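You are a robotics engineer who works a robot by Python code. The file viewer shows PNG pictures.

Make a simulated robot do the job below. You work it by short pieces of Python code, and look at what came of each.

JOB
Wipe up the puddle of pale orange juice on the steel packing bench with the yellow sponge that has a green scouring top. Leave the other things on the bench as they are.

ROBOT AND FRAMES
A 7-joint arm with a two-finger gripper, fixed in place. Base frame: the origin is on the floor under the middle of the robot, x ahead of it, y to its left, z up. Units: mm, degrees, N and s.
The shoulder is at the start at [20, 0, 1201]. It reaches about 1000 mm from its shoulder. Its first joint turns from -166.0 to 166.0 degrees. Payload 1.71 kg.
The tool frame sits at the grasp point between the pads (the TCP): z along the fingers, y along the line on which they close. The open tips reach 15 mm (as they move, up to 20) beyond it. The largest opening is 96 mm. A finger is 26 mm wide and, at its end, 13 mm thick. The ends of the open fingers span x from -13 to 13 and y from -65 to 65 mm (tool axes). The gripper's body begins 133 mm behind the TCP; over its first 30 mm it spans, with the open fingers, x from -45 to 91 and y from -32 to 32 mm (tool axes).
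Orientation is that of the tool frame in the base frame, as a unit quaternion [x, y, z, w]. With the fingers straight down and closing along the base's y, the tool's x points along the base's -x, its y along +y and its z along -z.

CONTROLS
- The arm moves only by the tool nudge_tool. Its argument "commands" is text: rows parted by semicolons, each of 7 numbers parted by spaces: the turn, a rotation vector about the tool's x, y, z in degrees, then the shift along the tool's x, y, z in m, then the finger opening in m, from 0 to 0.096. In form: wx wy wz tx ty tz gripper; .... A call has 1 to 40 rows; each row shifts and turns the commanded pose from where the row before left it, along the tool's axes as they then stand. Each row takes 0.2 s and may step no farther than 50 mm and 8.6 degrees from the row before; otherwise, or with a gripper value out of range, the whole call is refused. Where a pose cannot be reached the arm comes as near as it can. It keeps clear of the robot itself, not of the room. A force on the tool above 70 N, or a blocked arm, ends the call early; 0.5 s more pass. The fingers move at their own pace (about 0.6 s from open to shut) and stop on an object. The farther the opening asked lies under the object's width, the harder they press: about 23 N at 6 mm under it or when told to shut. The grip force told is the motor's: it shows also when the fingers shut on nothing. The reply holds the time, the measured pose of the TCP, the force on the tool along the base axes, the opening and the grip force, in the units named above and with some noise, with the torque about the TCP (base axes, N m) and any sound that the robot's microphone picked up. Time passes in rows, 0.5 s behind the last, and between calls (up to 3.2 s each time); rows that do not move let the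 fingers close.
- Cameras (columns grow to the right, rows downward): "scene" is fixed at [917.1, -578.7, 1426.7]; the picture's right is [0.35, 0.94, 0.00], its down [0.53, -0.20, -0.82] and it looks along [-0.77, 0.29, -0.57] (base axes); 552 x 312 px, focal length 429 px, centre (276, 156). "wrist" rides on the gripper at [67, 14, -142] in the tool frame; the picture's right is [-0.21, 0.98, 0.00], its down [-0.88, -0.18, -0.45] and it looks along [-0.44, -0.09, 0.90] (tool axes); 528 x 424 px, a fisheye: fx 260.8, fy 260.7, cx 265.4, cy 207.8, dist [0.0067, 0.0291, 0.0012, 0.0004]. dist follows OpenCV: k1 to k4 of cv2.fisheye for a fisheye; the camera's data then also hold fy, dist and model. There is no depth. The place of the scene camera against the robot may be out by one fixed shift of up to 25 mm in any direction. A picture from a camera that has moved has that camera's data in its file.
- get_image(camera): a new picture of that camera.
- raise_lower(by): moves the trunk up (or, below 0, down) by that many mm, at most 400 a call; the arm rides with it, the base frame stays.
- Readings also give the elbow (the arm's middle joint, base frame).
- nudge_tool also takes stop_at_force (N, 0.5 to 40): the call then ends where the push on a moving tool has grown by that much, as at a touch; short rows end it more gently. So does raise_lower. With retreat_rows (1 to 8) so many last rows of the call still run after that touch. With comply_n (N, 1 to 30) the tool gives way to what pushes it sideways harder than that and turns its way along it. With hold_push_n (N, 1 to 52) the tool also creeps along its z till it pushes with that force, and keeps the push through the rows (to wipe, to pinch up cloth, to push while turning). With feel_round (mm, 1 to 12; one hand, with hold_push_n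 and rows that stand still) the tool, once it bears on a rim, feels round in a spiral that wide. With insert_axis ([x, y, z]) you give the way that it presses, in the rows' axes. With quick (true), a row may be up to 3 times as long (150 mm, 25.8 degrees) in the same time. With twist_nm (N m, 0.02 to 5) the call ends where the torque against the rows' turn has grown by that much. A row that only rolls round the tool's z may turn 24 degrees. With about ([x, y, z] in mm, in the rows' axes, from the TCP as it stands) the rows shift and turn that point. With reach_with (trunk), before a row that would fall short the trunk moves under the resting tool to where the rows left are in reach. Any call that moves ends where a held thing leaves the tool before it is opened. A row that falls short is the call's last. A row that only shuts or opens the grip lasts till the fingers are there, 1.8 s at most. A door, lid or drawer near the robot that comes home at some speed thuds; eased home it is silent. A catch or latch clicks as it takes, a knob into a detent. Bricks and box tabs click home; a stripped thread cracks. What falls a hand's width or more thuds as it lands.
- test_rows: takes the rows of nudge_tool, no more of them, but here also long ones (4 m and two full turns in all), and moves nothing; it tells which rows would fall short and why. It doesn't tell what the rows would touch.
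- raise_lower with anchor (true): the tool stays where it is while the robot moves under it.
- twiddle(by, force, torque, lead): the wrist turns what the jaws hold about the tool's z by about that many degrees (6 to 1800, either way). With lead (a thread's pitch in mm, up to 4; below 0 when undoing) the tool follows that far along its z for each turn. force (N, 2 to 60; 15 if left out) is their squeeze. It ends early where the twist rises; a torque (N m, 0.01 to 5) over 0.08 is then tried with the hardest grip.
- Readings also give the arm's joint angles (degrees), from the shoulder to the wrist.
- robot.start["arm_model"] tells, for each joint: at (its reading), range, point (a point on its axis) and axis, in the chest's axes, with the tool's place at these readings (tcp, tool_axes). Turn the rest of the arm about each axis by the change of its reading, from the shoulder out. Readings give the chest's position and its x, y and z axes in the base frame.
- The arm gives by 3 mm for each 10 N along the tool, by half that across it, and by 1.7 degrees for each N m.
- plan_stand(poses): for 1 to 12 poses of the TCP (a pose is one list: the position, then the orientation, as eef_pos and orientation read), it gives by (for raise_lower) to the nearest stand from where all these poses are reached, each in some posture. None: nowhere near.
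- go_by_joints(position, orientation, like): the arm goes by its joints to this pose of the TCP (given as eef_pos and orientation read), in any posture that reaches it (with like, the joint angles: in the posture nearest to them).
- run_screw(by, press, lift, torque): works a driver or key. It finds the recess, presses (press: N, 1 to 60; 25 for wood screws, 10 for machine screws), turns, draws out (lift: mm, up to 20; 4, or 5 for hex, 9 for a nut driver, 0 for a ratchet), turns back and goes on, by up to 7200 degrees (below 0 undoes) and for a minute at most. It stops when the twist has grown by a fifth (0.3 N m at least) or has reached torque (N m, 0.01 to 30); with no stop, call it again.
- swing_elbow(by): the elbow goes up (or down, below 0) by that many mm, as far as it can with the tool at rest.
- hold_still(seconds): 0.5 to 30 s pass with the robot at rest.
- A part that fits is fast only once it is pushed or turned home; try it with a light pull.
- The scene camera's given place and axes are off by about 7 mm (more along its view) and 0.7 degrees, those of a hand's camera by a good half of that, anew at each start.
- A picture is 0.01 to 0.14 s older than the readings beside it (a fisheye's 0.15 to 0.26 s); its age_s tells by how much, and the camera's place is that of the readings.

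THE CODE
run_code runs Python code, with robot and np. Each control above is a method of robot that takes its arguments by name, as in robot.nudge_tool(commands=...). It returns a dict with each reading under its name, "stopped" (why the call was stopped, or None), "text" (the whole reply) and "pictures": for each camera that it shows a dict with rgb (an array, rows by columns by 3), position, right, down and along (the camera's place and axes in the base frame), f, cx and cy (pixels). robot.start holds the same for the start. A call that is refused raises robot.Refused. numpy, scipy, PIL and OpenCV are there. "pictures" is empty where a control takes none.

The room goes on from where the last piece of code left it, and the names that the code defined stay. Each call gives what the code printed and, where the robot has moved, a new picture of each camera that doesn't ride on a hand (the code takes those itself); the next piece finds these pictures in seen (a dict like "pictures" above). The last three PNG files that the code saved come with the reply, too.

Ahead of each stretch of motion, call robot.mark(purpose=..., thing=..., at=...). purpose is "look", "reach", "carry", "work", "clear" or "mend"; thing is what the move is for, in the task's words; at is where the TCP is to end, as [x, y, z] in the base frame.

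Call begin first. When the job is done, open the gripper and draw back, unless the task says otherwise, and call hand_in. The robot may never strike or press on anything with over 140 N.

Request:
begin()

```text
The code runs in /workdir/runs/start0.
t: 0.0
eef_pos: [472.8, -216.8, 1124.1]
orientation: [0.0, 1.0, 0.0, -0.001]
wrist_force: [-0.1, 0.4, 0.1]
wrist_torque: [-0.03, 0.02, -0.01]
grip_width: 96.0
grasp_force: 0.1
joint angles: [16.6, 22.7, -13.1, 104.6, 6.8, 52.7, -32.8]
elbow: [199.8, -62.1, 1559.0]
trunk travel left (down, up): [-281.0, 105.0]
chest position: [20.3, 0.4, 1200.5]
chest axes: [[0.9999, -0.0002, -0.0166], [0.0002, 1.0, 0.0], [0.0166, 0.0, 0.9999]]
at 0 s; pictures: scene
```

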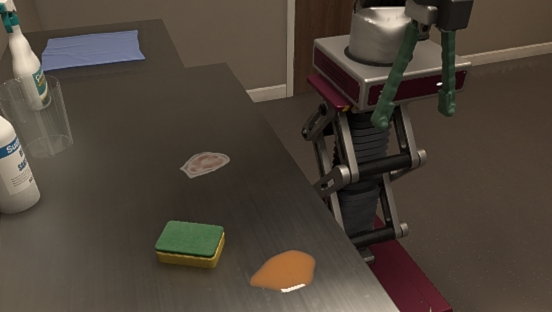

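```python
print(robot.start.keys())
print(robot.start['arm_model'])
from PIL import Image
s=robot.get_image(camera='scene'); w=robot.get_image(camera='wrist')
for r in (s,w):
    print(r['text'])
    for k,p in r['pictures'].items():
        print(k,{a:b for a,b in p.items() if a!='rgb'})
S0=s['pictures']['scene'];W0=w['pictures']['wrist']
Image.fromarray(S0['rgb']).resize((1656,936),Image.LANCZOS).save('s0.png')
Image.fromarray(W0['rgb']).resize((1056*3//2,848*3//2),Image.LANCZOS).save('w0.png')
```

```text
dict_keys(['stopped', 'text', 't', 'eef_pos', 'orientation', 'wrist_force', 'wrist_torque', 'grip_width', 'grasp_force', 'joint angles', 'elbow', 'trunk travel left (down, up)', 'chest position', 'chest axes', 'pictures', 'arm_model'])
{'at': [16.63, 22.7, -13.07, 104.56, 6.8, 52.66, -32.75], 'range': [[-164.0, 164.0], [-84.0, 118.0], [-147.0, 147.0], [2.0, 147.0], [-164.0, 164.0], [-115.0, 115.0], [-172.0, 172.0]], 'point': [[2.8, 0.0, -168.9], [0.0, 0.0, 0.5], [42.8, -13.3, 112.6], [173.6, -62.7, 360.3], [268.9, -117.9, 328.3], [426.6, -216.8, 194.2], [428.9, -216.8, 124.2]], 'axis': [[0.0166, 0.0, -0.9999], [0.2861, 0.9582, 0.0047], [0.3544, -0.1104, 0.9285], [0.48, 0.8737, -0.0793], [0.6876, -0.4309, -0.5844], [0.5412, 0.8407, 0.0169], [0.0322, -0.0007, -0.9995]], 'slides': [False, False, False, False, False, False, False], 'tcp': [434.9, -217.0, -62.7], 'tool_axes': [[-0.9995, 0.0005, -0.0322], [0.0005, 1.0, -0.0007], [0.0322, -0.0007, -0.9995]]}
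taken
scene {'position': array([ 917.1, -578.7, 1426.7]), 'right': array([0.3501, 0.9367, 0.    ]), 'down': array([ 0.5307, -0.1983, -0.824 ]), 'along': array([-0.7719,  0.2885, -0.5665]), 'f': 428.6, 'cx': 276.0, 'cy': 156.0, 'age_s': 0.02}
taken
wrist {'position': array([ 405.9, -203.7, 1264.4]), 'right': array([ 0.2076,  0.9782, -0.    ]), 'down': array([ 0.8775, -0.1863,  0.442 ]), 'along': array([ 0.4324, -0.0918, -0.8971]), 'f': 260.8, 'cx': 265.4, 'cy': 207.8, 'fy': 260.7, 'dist': array([0.0067, 0.0291, 0.0012, 0.0004]), 'model': 'fisheye', 'age_s': 0.194}
at 0 s; pictures: s0.png, w0.png
```

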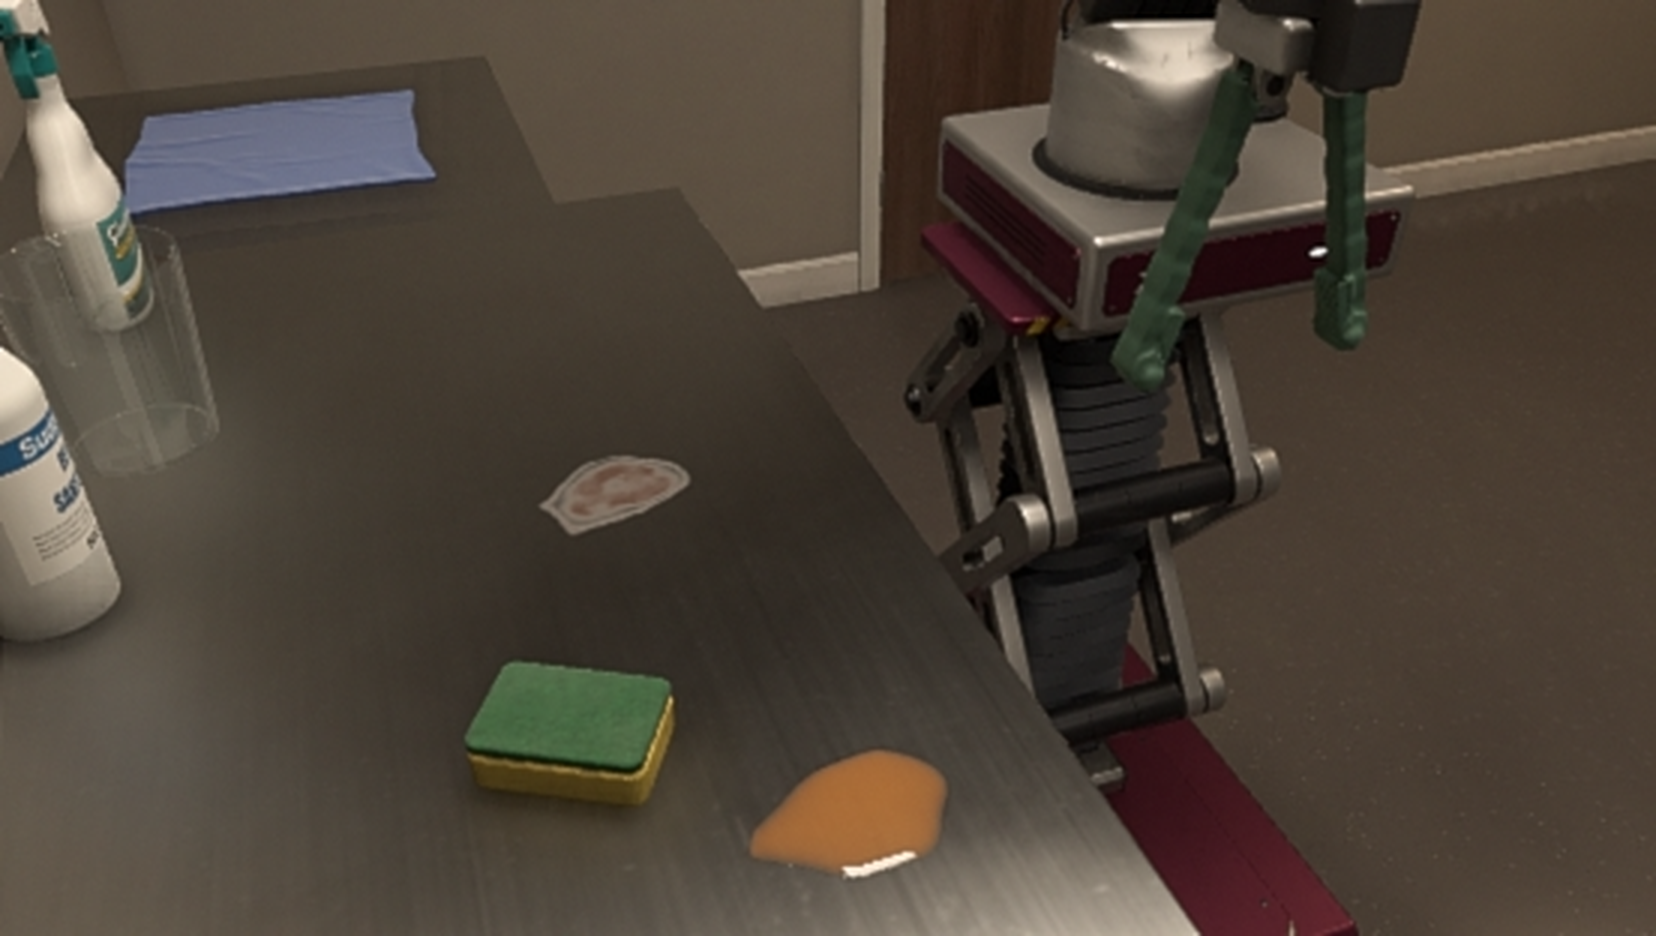

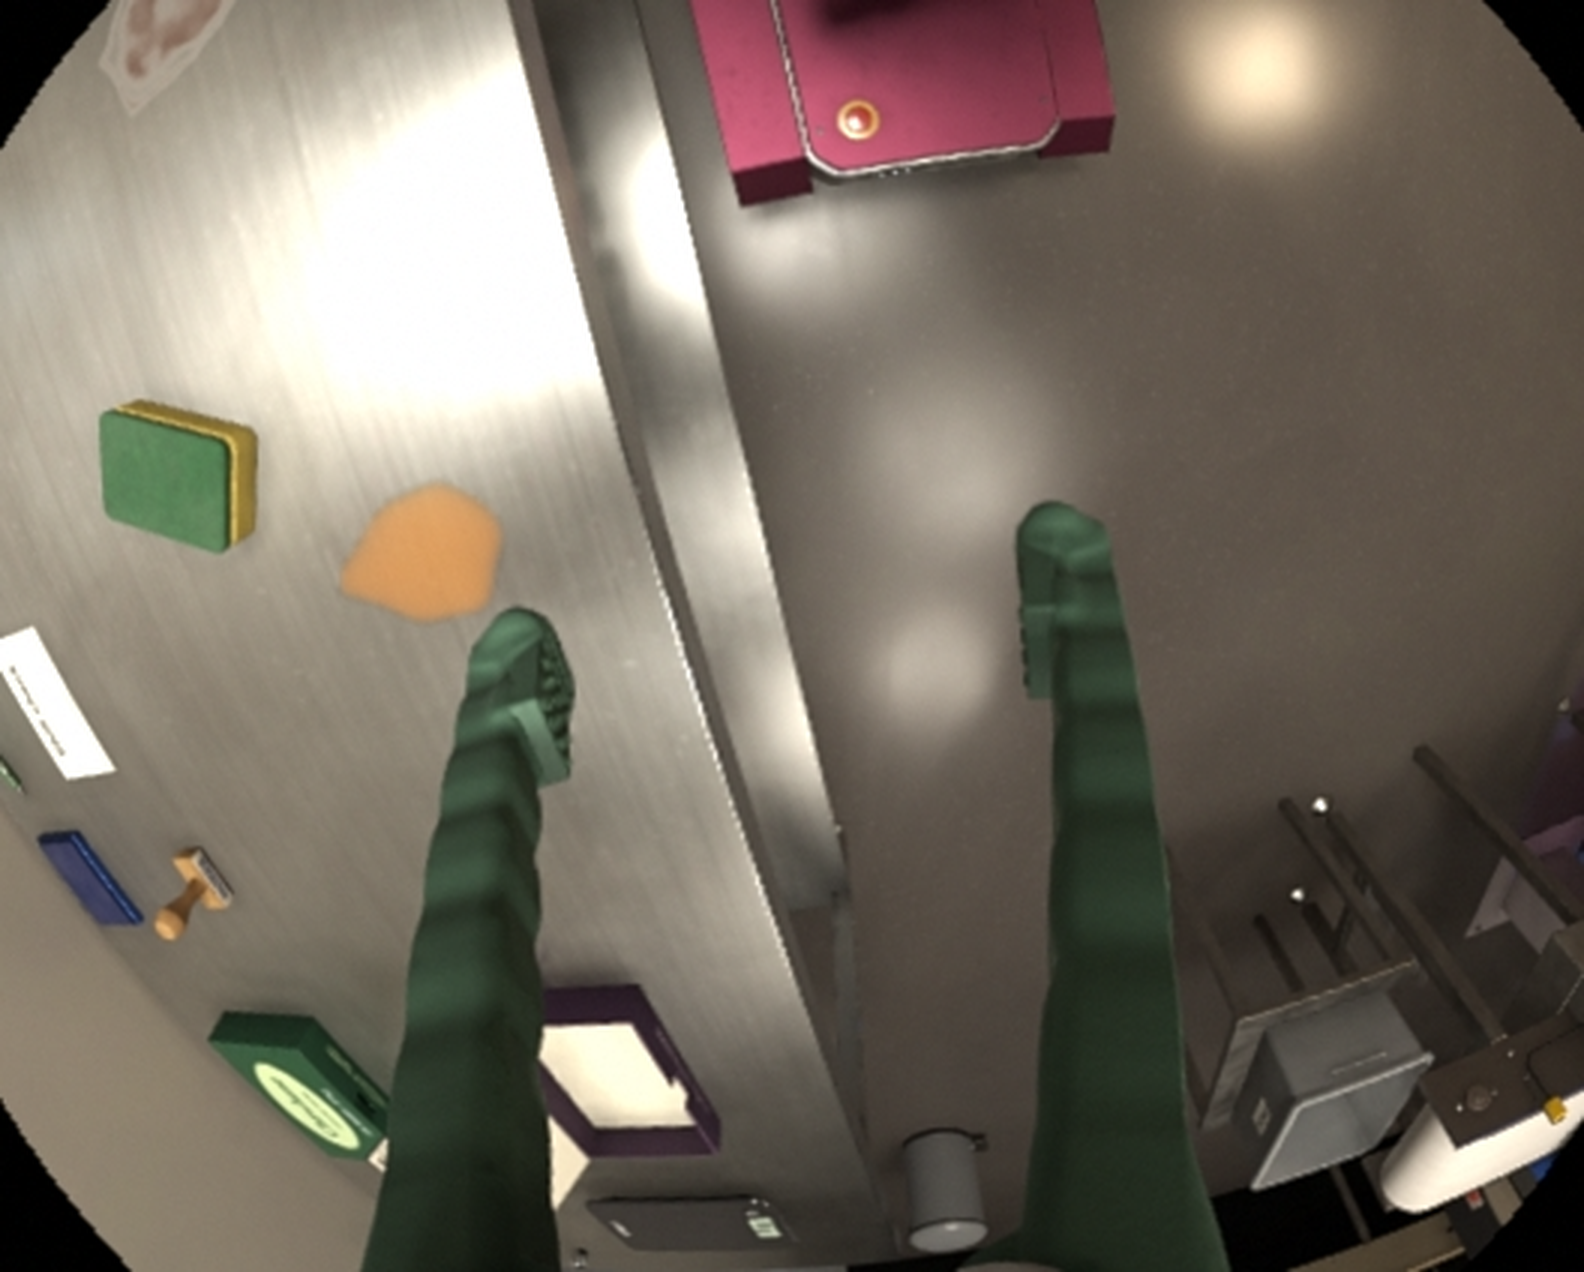

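```python
import cv2
from scipy.spatial.transform import Rotation as R
def ray(p,u,v):
    if p.get('model')=='fisheye':
        K=np.array([[p['f'],0,p['cx']],[0,p['fy'],p['cy']],[0,0,1]])
        xd=(u-p['cx'])/p['f'];yd=(v-p['cy'])/p['fy'];td=np.hypot(xd,yd);k=p['dist'];t=td
        for i in range(30):
            t-= (t*(1+k[0]*t**2+k[1]*t**4+k[2]*t**6+k[3]*t**8)-td)/(1+3*k[0]*t**2+5*k[1]*t**4+7*k[2]*t**6+9*k[3]*t**8)
        d=np.array([np.sin(t)*xd/td,np.sin(t)*yd/td,np.cos(t)])
    else:
        d=np.array([(u-p['cx'])/p['f'],(v-p['cy'])/p['f'],1.])
    d=d[0]*np.array(p['right'])+d[1]*np.array(p['down'])+d[2]*np.array(p['along'])
    return np.array(p['position'],float),d/np.linalg.norm(d)
def proj(p,X):
    d=np.array(X,float)-p['position'];x,y,z=d@p['right'],d@p['down'],d@p['along']
    if p.get('model')=='fisheye':
        r=np.hypot(x,y);t=np.arctan2(r,z);k=p['dist'];td=t*(1+k[0]*t**2+k[1]*t**4+k[2]*t**6+k[3]*t**8)
        return np.array([p['cx']+p['f']*td*x/r,p['cy']+p['fy']*td*y/r])
    return np.array([p['cx']+p['f']*x/z,p['cy']+p['f']*y/z])
def onz(p,u,v,z):
    o,d=ray(p,u,v);return o+d*(z-o[2])/d[2]
def tri(*obs):
    A=np.zeros((3,3));b=np.zeros(3);rs=[]
    for p,u,v in obs:
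        o,d=ray(p,u,v);M=np.eye(3)-np.outer(d,d);A+=M;b+=M@o;rs.append((o,M))
    X=np.linalg.solve(A,b);return X.round(1),[round(np.linalg.norm(M@(X-o)),1) for o,M in rs]
def crop(p,x0,y0,x1,y1,k,name):
    Image.fromarray(p['rgb'][y0:y1,x0:x1]).resize(((x1-x0)*k,(y1-y0)*k),Image.BICUBIC).save(name)
crop(S0,140,200,330,305,8,'a.png');crop(W0,20,120,185,220,8,'b.png')
q=lambda u,v:(u/3-.5,v/3-.5)
print('puddle tip',tri((S0,*q(751,850)),(W0,*q(342,588))))
print('stain tip',tri((S0,*q(574,534)),(W0,*q(134,114))))
print('stain tip2',tri((S0,*q(541,506)),(W0,*q(99,65))))
for a,b in [((506,660),(99,409)),((673,680),(230,440)),((637,772),(228,555)),((464,745),(103,514))]:
    print(tri((S0,*q(*a)),(W0,*q(*b))))
```

```text
puddle tip (array([ 505.8, -473.4,  911.5]), [np.float64(7.4), np.float64(7.4)])
stain tip (array([ 224.3, -503.5,  917.3]), [np.float64(6.7), np.float64(6.7)])
stain tip2 (array([ 188.4, -518.1,  919.3]), [np.float64(6.4), np.float64(6.4)])
(array([ 362.5, -564.8,  944.4]), [np.float64(5.5), np.float64(5.5)])
(array([ 407.3, -483.4,  942. ]), [np.float64(6.0), np.float64(6.0)])
(array([ 462.6, -517. ,  939.9]), [np.float64(6.2), np.float64(6.2)])
(array([ 415.7, -595.4,  943. ]), [np.float64(6.6), np.float64(6.6)])
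at 0 s; pictures: a.png, b.png
```

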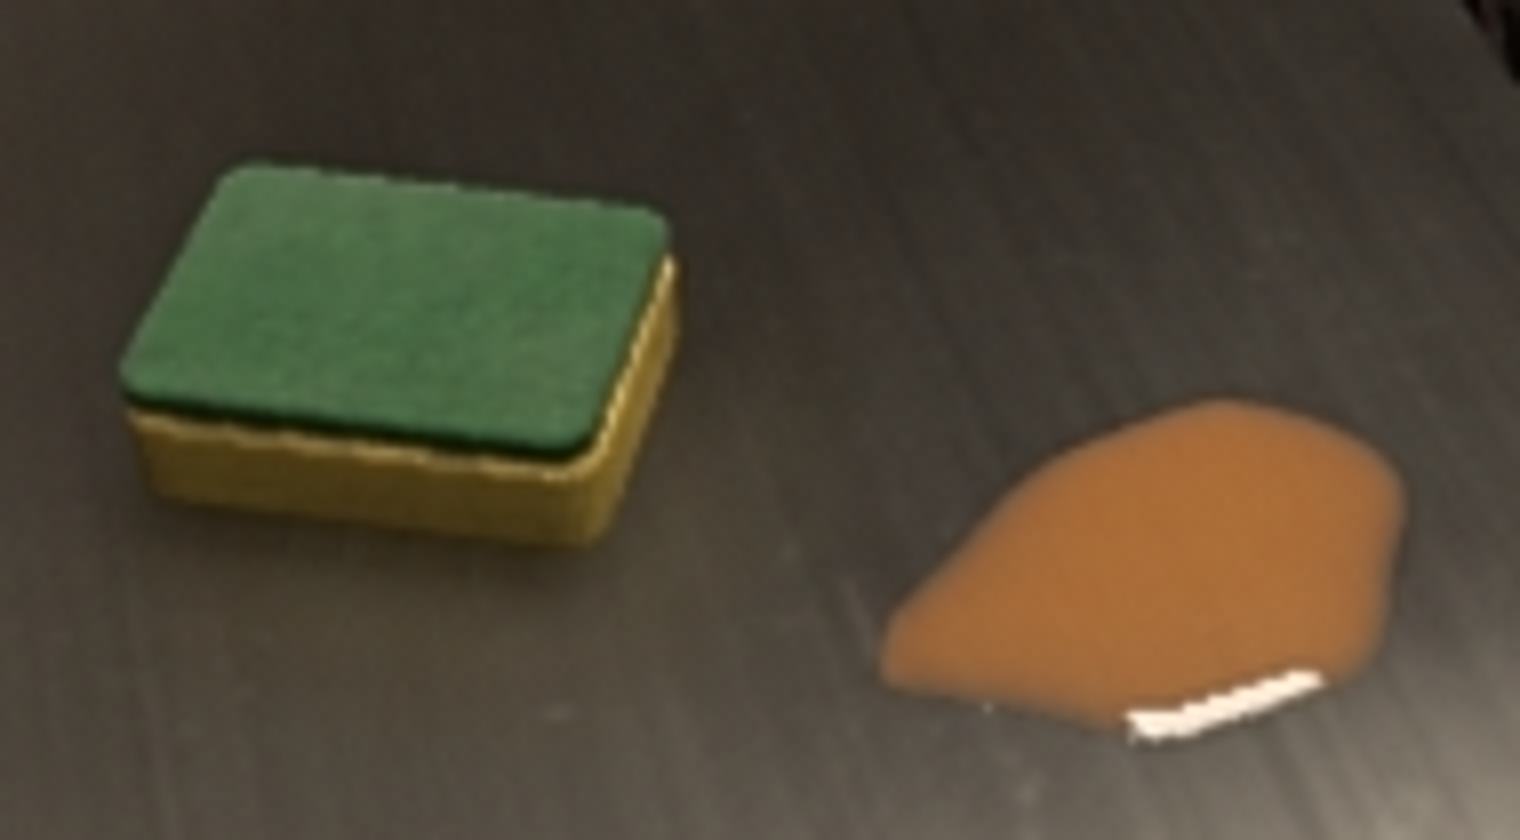

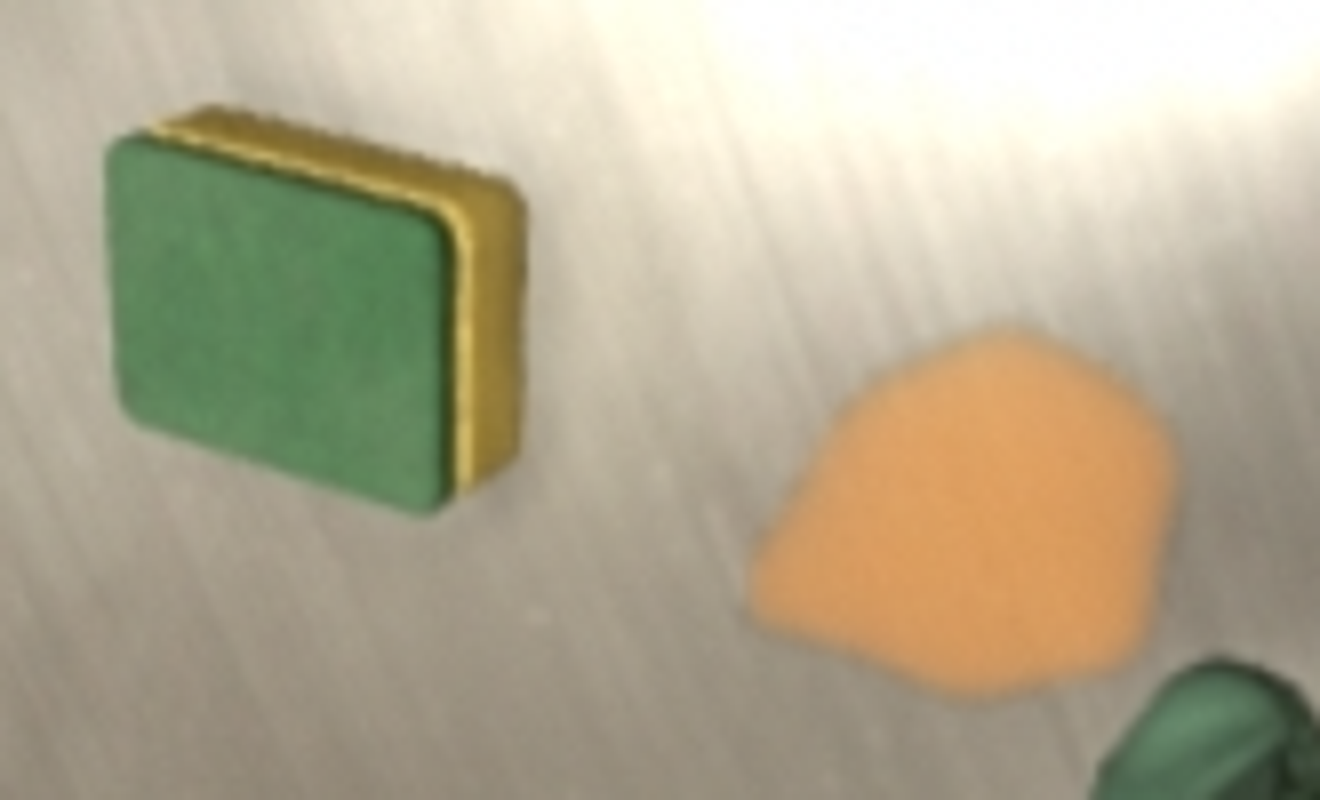

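```python
def Rdown(yaw): # yaw: turn about base z from the start orientation
    return R.from_euler('z',yaw,degrees=True)*R.from_quat([0,1,0,0])
def rows_from(p0,R0,poses,g):
    out=[];p=np.array(p0,float);Q=R0
    for i,(p1,Q1) in enumerate(poses):
        w=(Q.inv()*Q1).as_rotvec(degrees=True);t=Q.inv().apply(np.array(p1)-p)/1000
        gg=g[i] if hasattr(g,'__len__') else g
        out.append(' '.join('%.4f'%x for x in w)+' '+' '.join('%.5f'%x for x in t)+' %.4f'%gg)
        p=np.array(p1,float);Q=Q1
    return '; '.join(out)
def line(p0,R0,p1,R1,n,ctrl=None):
    p0=np.array(p0,float);p1=np.array(p1,float);w=(R0.inv()*R1).as_rotvec();o=[]
    for i in range(1,n+1):
        s=(1-np.cos(np.pi*i/n))/2
        p=p0+(p1-p0)*s if ctrl is None else (1-s)**2*p0+2*s*(1-s)*np.array(ctrl,float)+s*s*p1
        o.append((p,R0*R.from_rotvec(w*s)))
    return o
def pose(r): return np.array(r['eef_pos'],float),R.from_quat(r['orientation'])
for nm,uv in dict(bottle=(17,205),glass=(50,146),edge1=(399,311),edge2=(250,100)).items(): print(nm,onz(S0,*uv,912).round())
p0,R0=pose(robot.start)
tgt=[412,-538,1025]
rows=rows_from(p0,R0,line(p0,R0,tgt,Rdown(60),13,ctrl=[425,-470,1110]),0.096)
print(robot.test_rows(commands=rows+'; 0 0 0 0 0 0.1 0.096')['text'])
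```

```text
bottle [ 198. -813.  912.]
glass [   6. -768.  912.]
edge1 [ 632. -290.  912.]
edge2 [ -50. -290.  912.]
every row is in reach
at 0 s; pictures: scene
```

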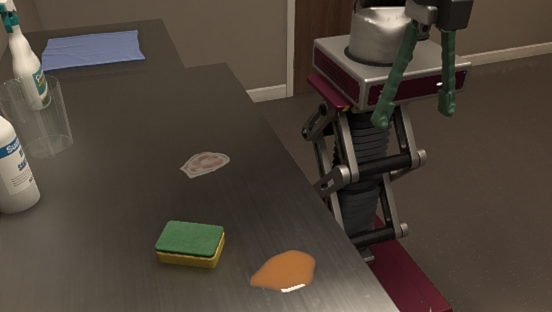

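```python
robot.mark(purpose='reach',thing='yellow sponge with a green scouring top',at=tgt)
r=robot.nudge_tool(commands=rows);print(r['text'])
w=robot.get_image(camera='wrist');W1=w['pictures']['wrist'];print({a:b for a,b in W1.items() if a!='rgb'})
Image.fromarray(W1['rgb']).resize((1584,1272),Image.LANCZOS).save('w1.png')
```

```text
t: 3.6
eef_pos: [408.6, -537.0, 1024.1]
orientation: [-0.498, 0.867, -0.002, 0.002]
wrist_force: [-0.7, 0.1, -0.2]
wrist_torque: [-0.01, 0.0, 0.03]
grip_width: 96.0
grasp_force: 0.1
joint angles: [56.8, 51.4, 2.1, 68.3, -0.6, 59.6, -114.9]
elbow: [208.4, -282.2, 1423.5]
joints allow a turn about the tool's z of: [320.0, -80.0]
trunk travel left (down, up): [-281.0, 105.0]
chest position: [20.1, 0.3, 1200.5]
chest axes: [[0.9999, -0.0002, -0.0165], [0.0002, 1.0, 0.0], [0.0165, 0.0, 0.9999]]
{'position': array([ 361.6, -589.9, 1165.2]), 'right': array([-0.7407,  0.6718, -0.0057]), 'down': array([0.5984, 0.6635, 0.449 ]), 'along': array([ 0.3054,  0.3292, -0.8935]), 'f': 260.8, 'cx': 265.4, 'cy': 207.8, 'fy': 260.7, 'dist': array([0.0067, 0.0291, 0.0012, 0.0004]), 'model': 'fisheye', 'age_s': 0.194}
at 4 s; pictures: scene, w1.png
```

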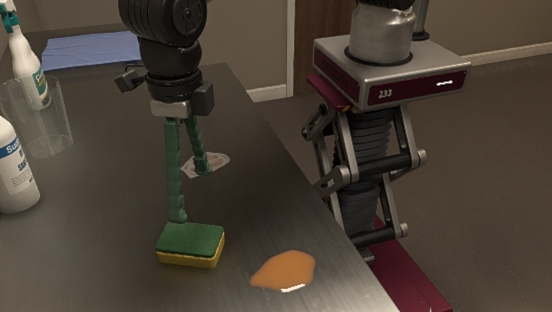

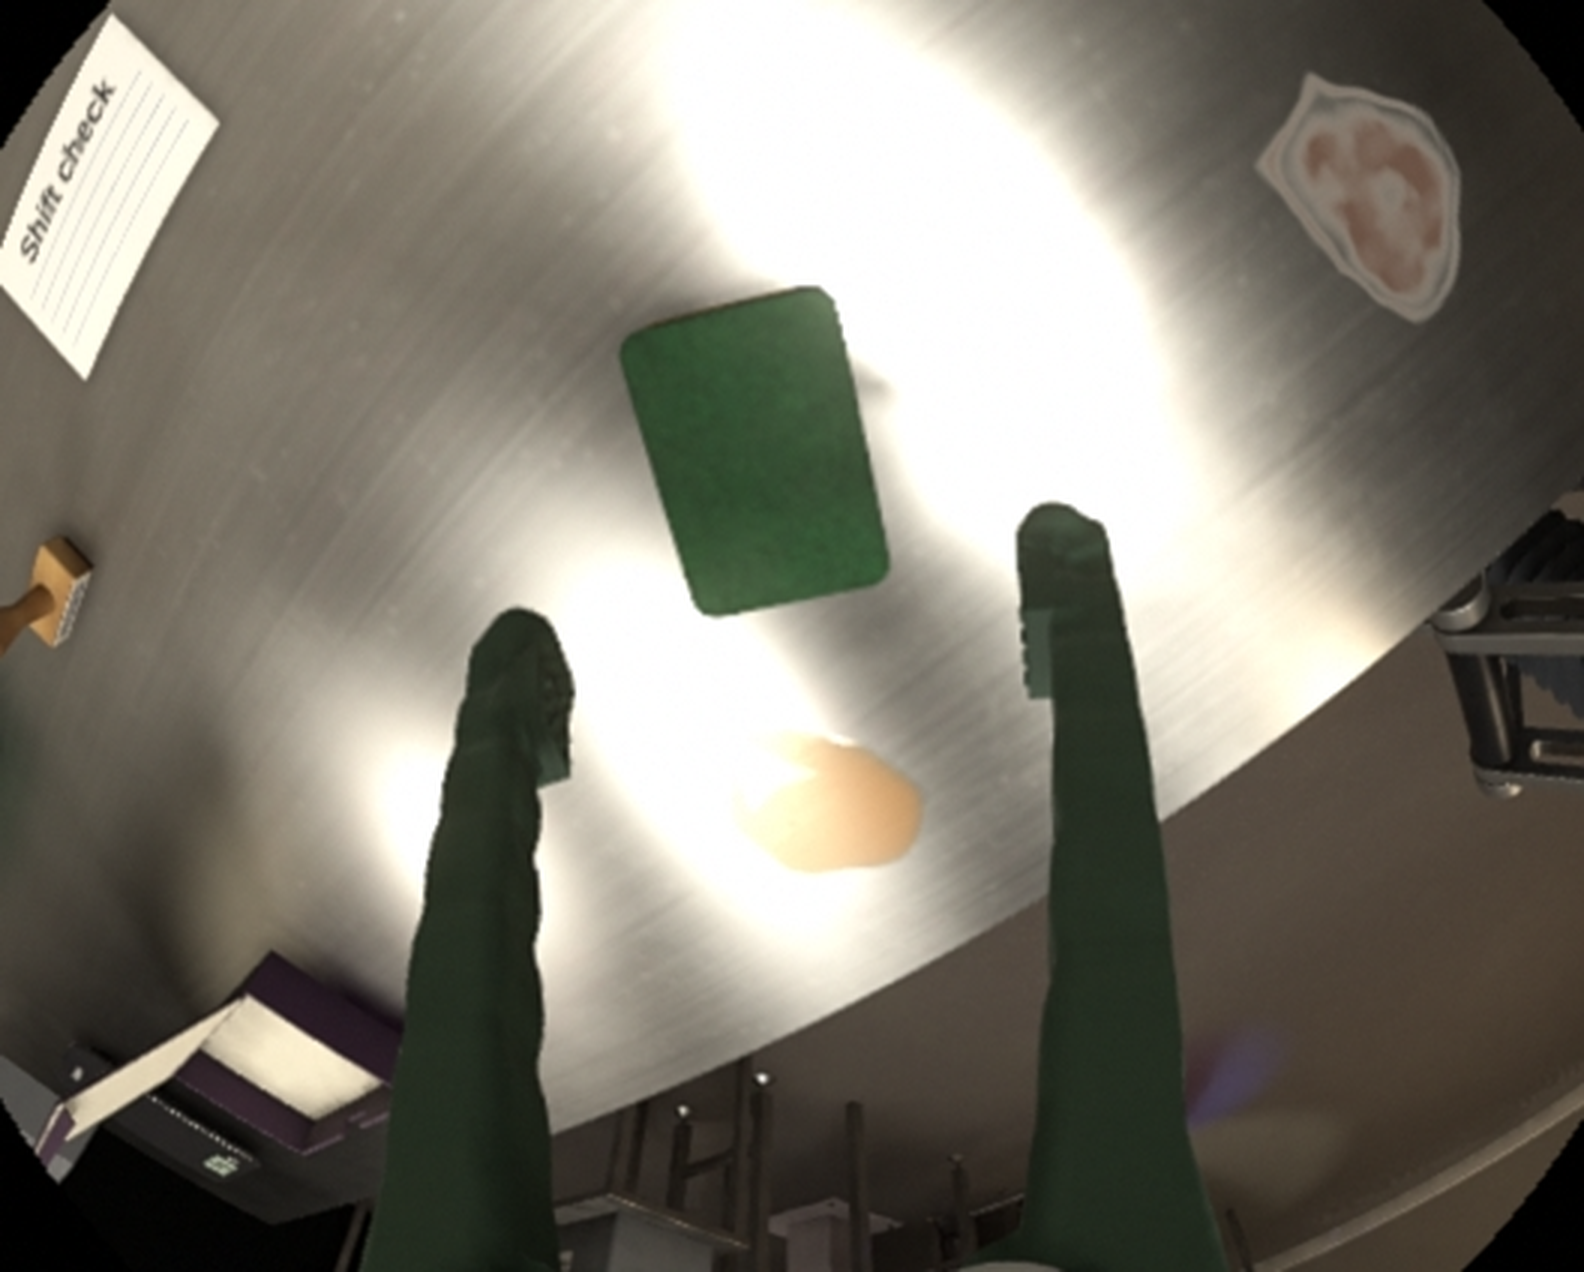

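```python
S1=seen['scene']
print('stain',tri((W0,*q(134,114)),(W1,*q(1256,165))),tri((W0,*q(99,65)),(W1,*q(1310,72))))
print('paper',tri((W0,*q(33,627)),(W1,*q(220,123))),tri((W0,*q(115,770)),(W1,*q(86,380))))
def green(p,seed):
    a=p['rgb'].astype(float);m=((a[...,1]>a[...,0]*1.15)&(a[...,1]>a[...,2]*1.1)).astype(np.uint8)
    n,l=cv2.connectedComponents(m);m=(l==l[seed[1],seed[0]]).astype(np.uint8)
    return max(cv2.findContours(m,cv2.RETR_EXTERNAL,cv2.CHAIN_APPROX_NONE)[0],key=len)[:,0]
for z in (925,930,935,940,945,950):
    for nm,p,sd in (('W0',W0,(55,160)),('W1',W1,(250,150)),('S0',S0,(190,238))):
        c=green(p,sd);P=np.array([onz(p,u,v,z)[:2] for u,v in c],np.float32)
        rc=cv2.minAreaRect(P);print(z,nm,np.round(rc[0],1),np.round(rc[1],1),round(rc[2],1))
# edge of bench
for z in (895,900,905,910,915):
    print(z,[onz(W0,*q(*a),z)[:2].round() for a in [(510,0),(650,540),(830,1080)]],[onz(W1,*q(*a),z)[:2].round() for a in [(1425,620),(1163,820),(750,1052)]])
crop(S1,100,60,340,305,5,'a.png')
p,Q=pose(r)
for y in(-56,56): print((proj(S1,p+Q.apply([0,y,15]))-[100,60]+.5)*5, (proj(W1,p+Q.apply([0,y,15]))+.5)*3)
```

```text
stain (array([ 213.3, -519.8,  906.1]), [np.float64(1.3), np.float64(1.3)]) (array([ 175.2, -534.9,  908.4]), [np.float64(0.4), np.float64(0.4)])
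paper (array([ 465.7, -783.1,  909.2]), [np.float64(1.9), np.float64(1.9)]) (array([ 591.6, -781.8,  910.1]), [np.float64(2.3), np.float64(2.3)])
925 W0 [ 409.  -566.3] [98.7 66.7] 60.8
925 W1 [ 414.2 -552. ] [99.7 67.1] 61.2
925 S0 [ 401.8 -536.5] [97.9 70.6] 60.2
930 W0 [ 408.9 -560.9] [97.2 65.7] 60.8
930 W1 [ 413.1 -552.8] [97.6 65.7] 61.2
930 S0 [ 406.9 -536.9] [96.9 69.9] 60.2
935 W0 [ 408.9 -555.6] [95.7 64.7] 60.8
935 W1 [ 412.  -553.6] [95.5 64.3] 61.2
935 S0 [ 412.  -537.3] [95.9 69.2] 60.2
940 W0 [ 408.8 -550.3] [94.3 63.8] 60.8
940 W1 [ 410.9 -554.4] [93.4 62.9] 61.2
940 S0 [ 417.2 -537.7] [95.  68.5] 60.2
945 W0 [ 408.8 -544.9] [92.8 62.8] 60.8
945 W1 [ 409.9 -555.2] [91.4 61.5] 61.2
945 S0 [ 422.3 -538.2] [94.  67.8] 60.2
950 W0 [ 408.7 -539.6] [91.4 61.8] 60.8
950 W1 [ 408.8 -556. ] [89.3 60.1] 61.2
950 S0 [ 427.4 -538.6] [93.  67.1] 60.2
895 [array([ 244., -304.]), array([ 521., -305.]), array([1023., -306.])] [array([ 228., -290.]), array([ 393., -291.]), array([ 674., -292.])]
900 [array([ 247., -303.]), array([ 520., -303.]), array([1014., -304.])] [array([ 231., -296.]), array([ 392., -296.]), array([ 668., -297.])]
905 [array([ 249., -301.]), array([ 518., -302.]), array([1006., -303.])] [array([ 233., -301.]), array([ 392., -302.]), array([ 662., -303.])]
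910 [array([ 251., -300.]), array([ 517., -301.]), array([ 998., -302.])] [array([ 236., -307.]), array([ 391., -307.]), array([ 656., -308.])]
915 [array([ 253., -299.]), array([ 515., -299.]), array([ 989., -300.])] [array([ 238., -312.]), array([ 390., -313.]), array([ 651., -314.])]
[348.17658376 831.75573164] [568.27378294 640.11280361]
[478.47604166 591.74538832] [1053.03659935  546.98922615]
at 4 s; pictures: a.png
```

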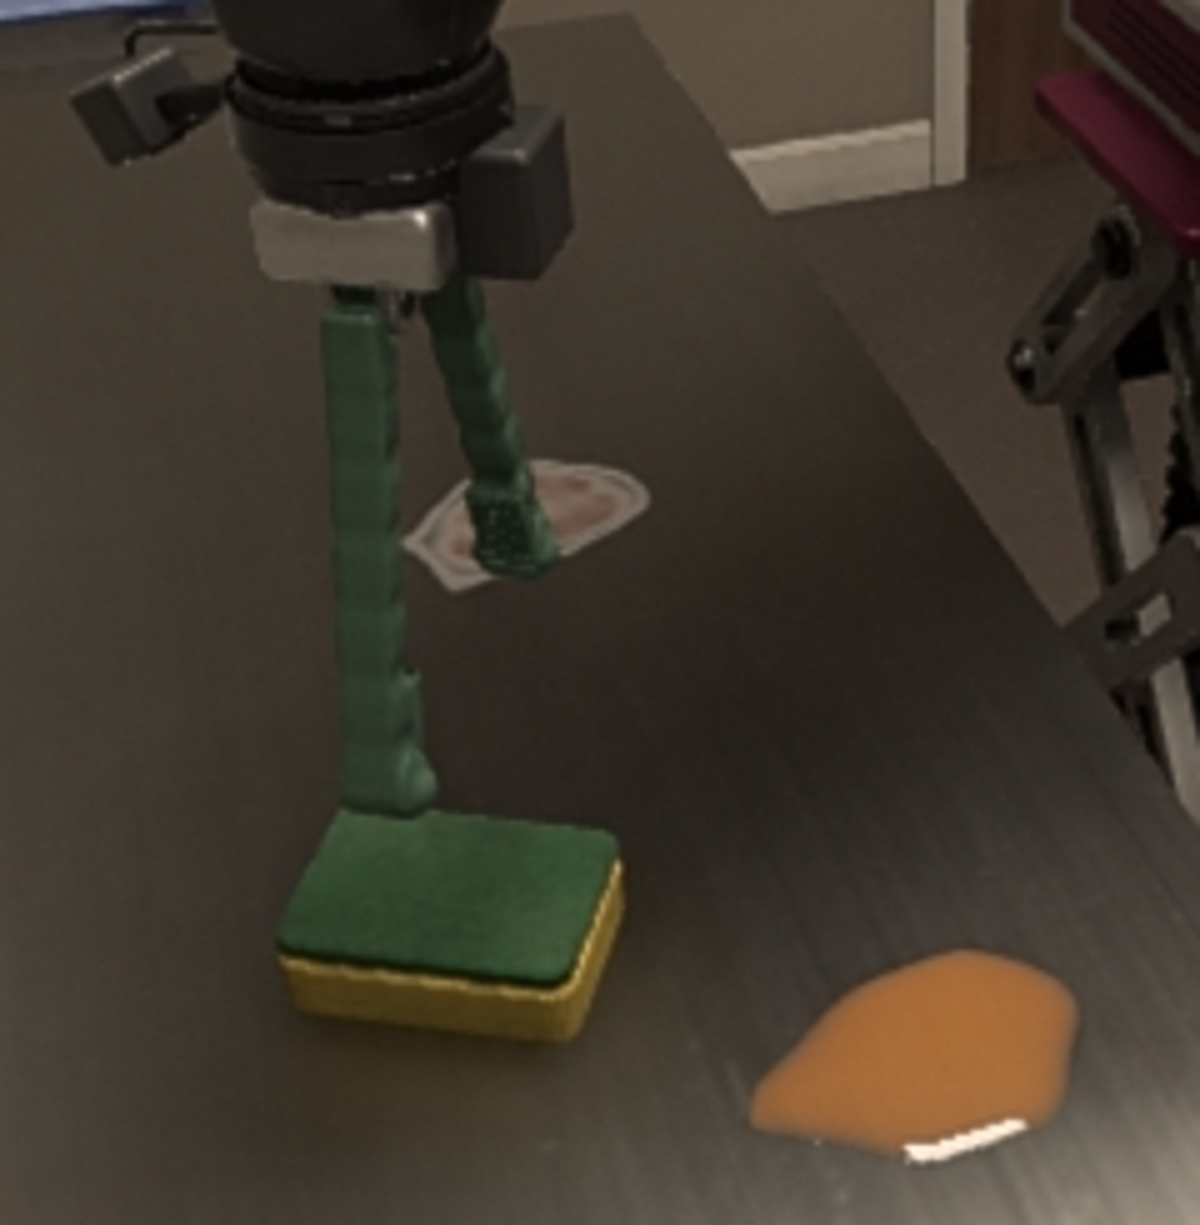

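```python
im=np.array(Image.fromarray(W1['rgb']).resize((1584,1272),Image.LANCZOS))
for sy in(-1,1):
  for z,col in ((15,(255,0,0)),(0,(0,0,255))):
    pts=np.array([(proj(W1,p+Q.apply([x,sy*y,z]))+.5)*3 for x,y in((-13,48),(13,48),(13,65),(-13,65))]).astype(np.int32)
    cv2.polylines(im,[pts],True,col,1)
Image.fromarray(im[250:900,380:1200]).resize((1640,1300)).save('a.png')
def orange(p,seed):
    a=p['rgb'].astype(float);m=((a[...,0]>a[...,2]*1.6)&(a[...,0]>a[...,1]*1.2)).astype(np.uint8)
    n,l=cv2.connectedComponents(m);m=(l==l[seed[1],seed[0]]).astype(np.uint8)
    return max(cv2.findContours(m,cv2.RETR_EXTERNAL,cv2.CHAIN_APPROX_NONE)[0],key=len)[:,0]
for nm,pp,sd in (('W0',W0,(143,183)),('S0',S0,(287,270))):
    P=np.array([onz(pp,u,v,906)[:2] for u,v in orange(pp,sd)]);print(nm,P.min(0),P.max(0),P.mean(0),cv2.contourArea(P.astype(np.float32)))
    if nm=='W0':PUD=P
print(PUD[::8].round())
# sponge thickness from the scene
a=onz(S0,140+560/8-.5,200+443/8-.5,937)
for z in (900,903,906,909,912): print(z,(proj(S0,[a[0]+2,a[1],z])-[140,200]+.5)*8)
```

```text
W0 [ 464.38057051 -482.59036322] [ 534.31887559 -377.98779996] [ 499.73037894 -425.32270465] 5122.175101779867
S0 [ 466.25516892 -468.19134532] [ 541.41658303 -358.10266051] [ 505.36863343 -411.14923923] 5592.6538587016985
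[[ 465. -403.]
 [ 466. -419.]
 [ 468. -435.]
 [ 476. -451.]
 [ 486. -467.]
 [ 498. -481.]
 [ 510. -476.]
 [ 519. -463.]
 [ 527. -450.]
 [ 534. -436.]
 [ 533. -420.]
 [ 533. -405.]
 [ 522. -393.]
 [ 509. -386.]
 [ 498. -378.]
 [ 484. -380.]
 [ 473. -390.]
 [ 465. -402.]]
900 [579.11791735 581.98061185]
903 [577.80706467 571.61057208]
906 [576.48949411 561.18738782]
909 [575.16515391 550.7106495 ]
912 [573.83399176 540.1799433 ]
at 4 s; pictures: a.png
```

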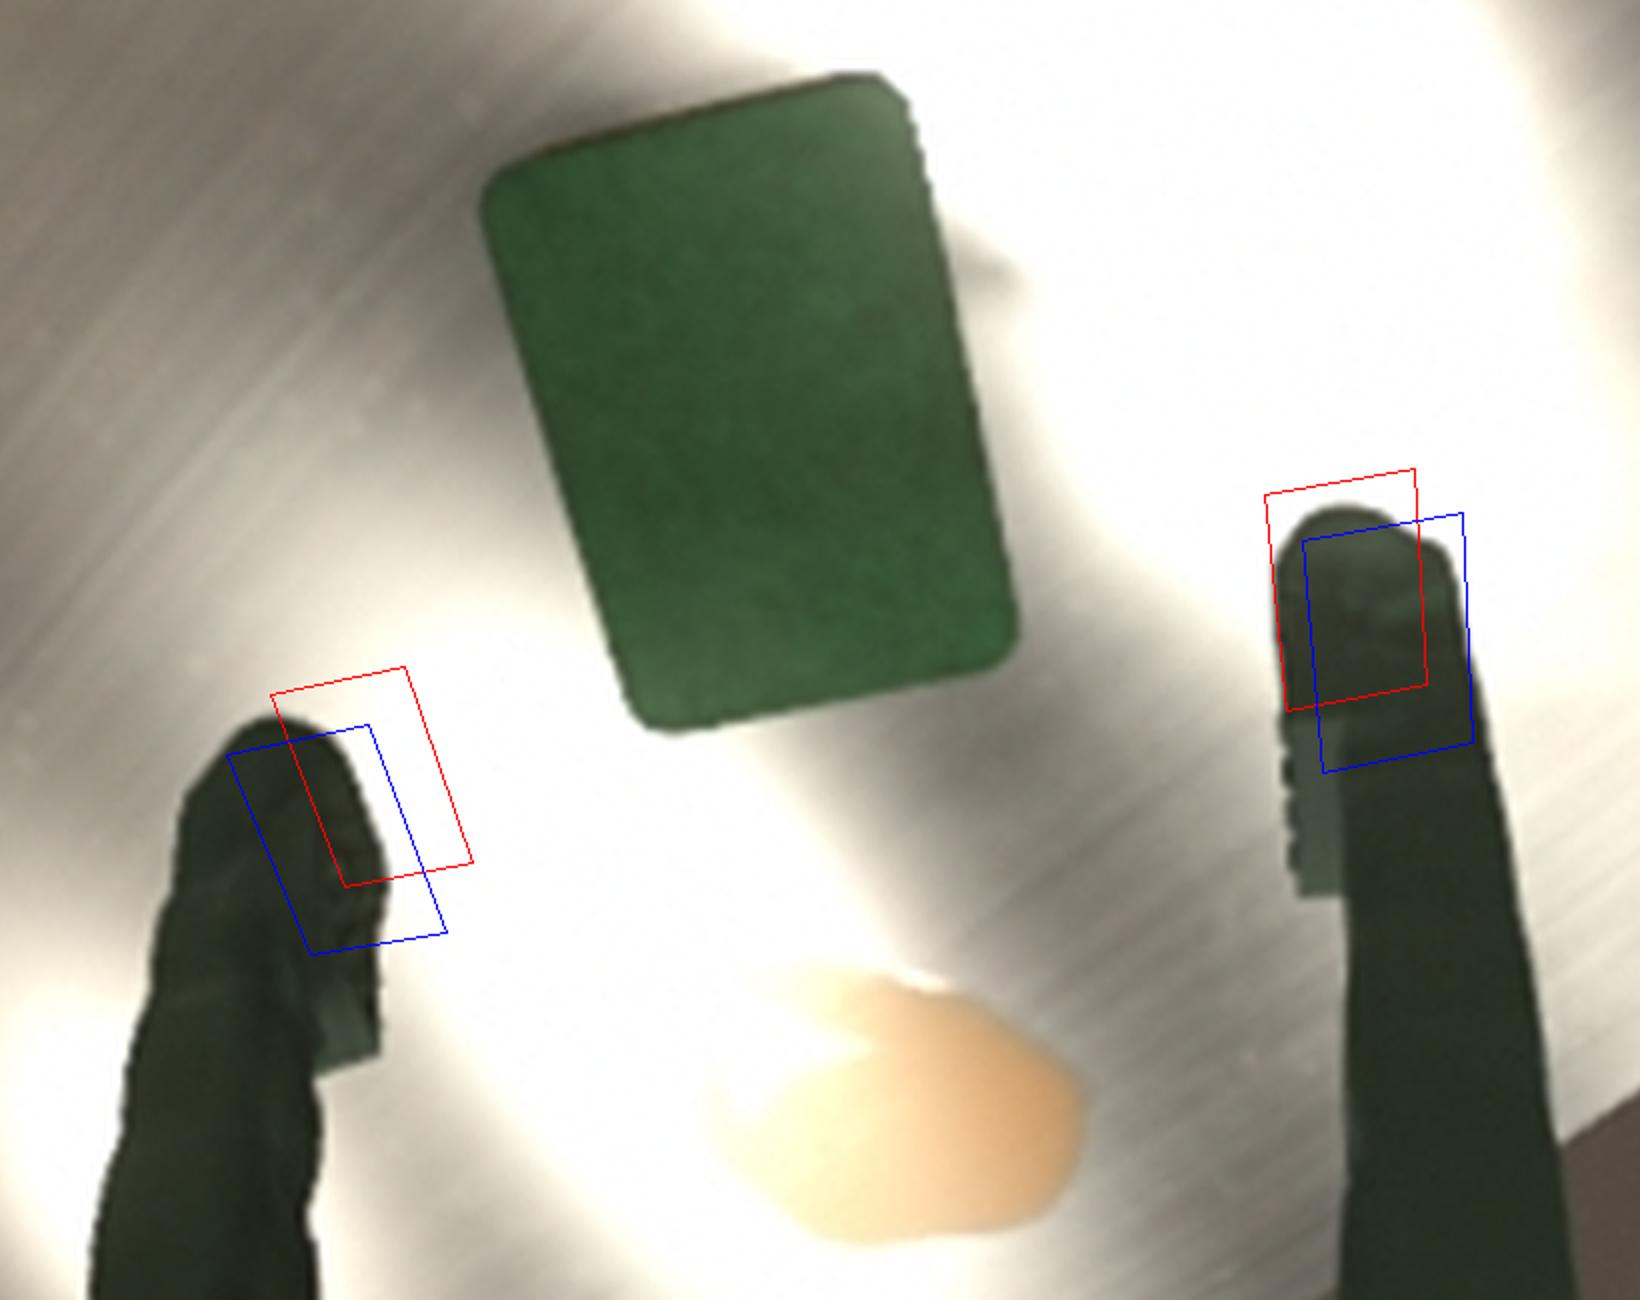

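```python
G=[409,-552,932]
robot.mark(purpose='reach',thing='yellow sponge with a green scouring top',at=G)
p,Q=pose(r)
r=robot.nudge_tool(commands=rows_from(p,Q,line(p,Q,G,Rdown(61),7,ctrl=[409,-552,990]),0.096));print(r['text'])
W2=robot.get_image(camera='wrist')['pictures']['wrist'];S2=robot.get_image(camera='scene')['pictures']['scene']
Image.fromarray(W2['rgb']).resize((1584,1272),Image.LANCZOS).save('w2.png');crop(S2,140,180,330,305,8,'a.png')
```

```text
t: 5.4
eef_pos: [409.2, -551.5, 931.0]
orientation: [-0.509, 0.861, 0.0, -0.003]
wrist_force: [0.7, 0.3, -0.7]
wrist_torque: [-0.04, -0.01, 0.0]
grip_width: 96.0
grasp_force: 0.1
joint angles: [57.2, 60.9, 2.3, 65.3, -1.9, 53.4, -116.2]
elbow: [222.5, -308.4, 1361.1]
joints allow a turn about the tool's z of: [320.0, -80.0]
trunk travel left (down, up): [-281.0, 105.0]
chest position: [20.4, 0.2, 1200.5]
chest axes: [[0.9999, -0.0002, -0.0168], [0.0002, 1.0, 0.0001], [0.0168, -0.0001, 0.9999]]
at 5 s; pictures: scene, w2.png, a.png
```

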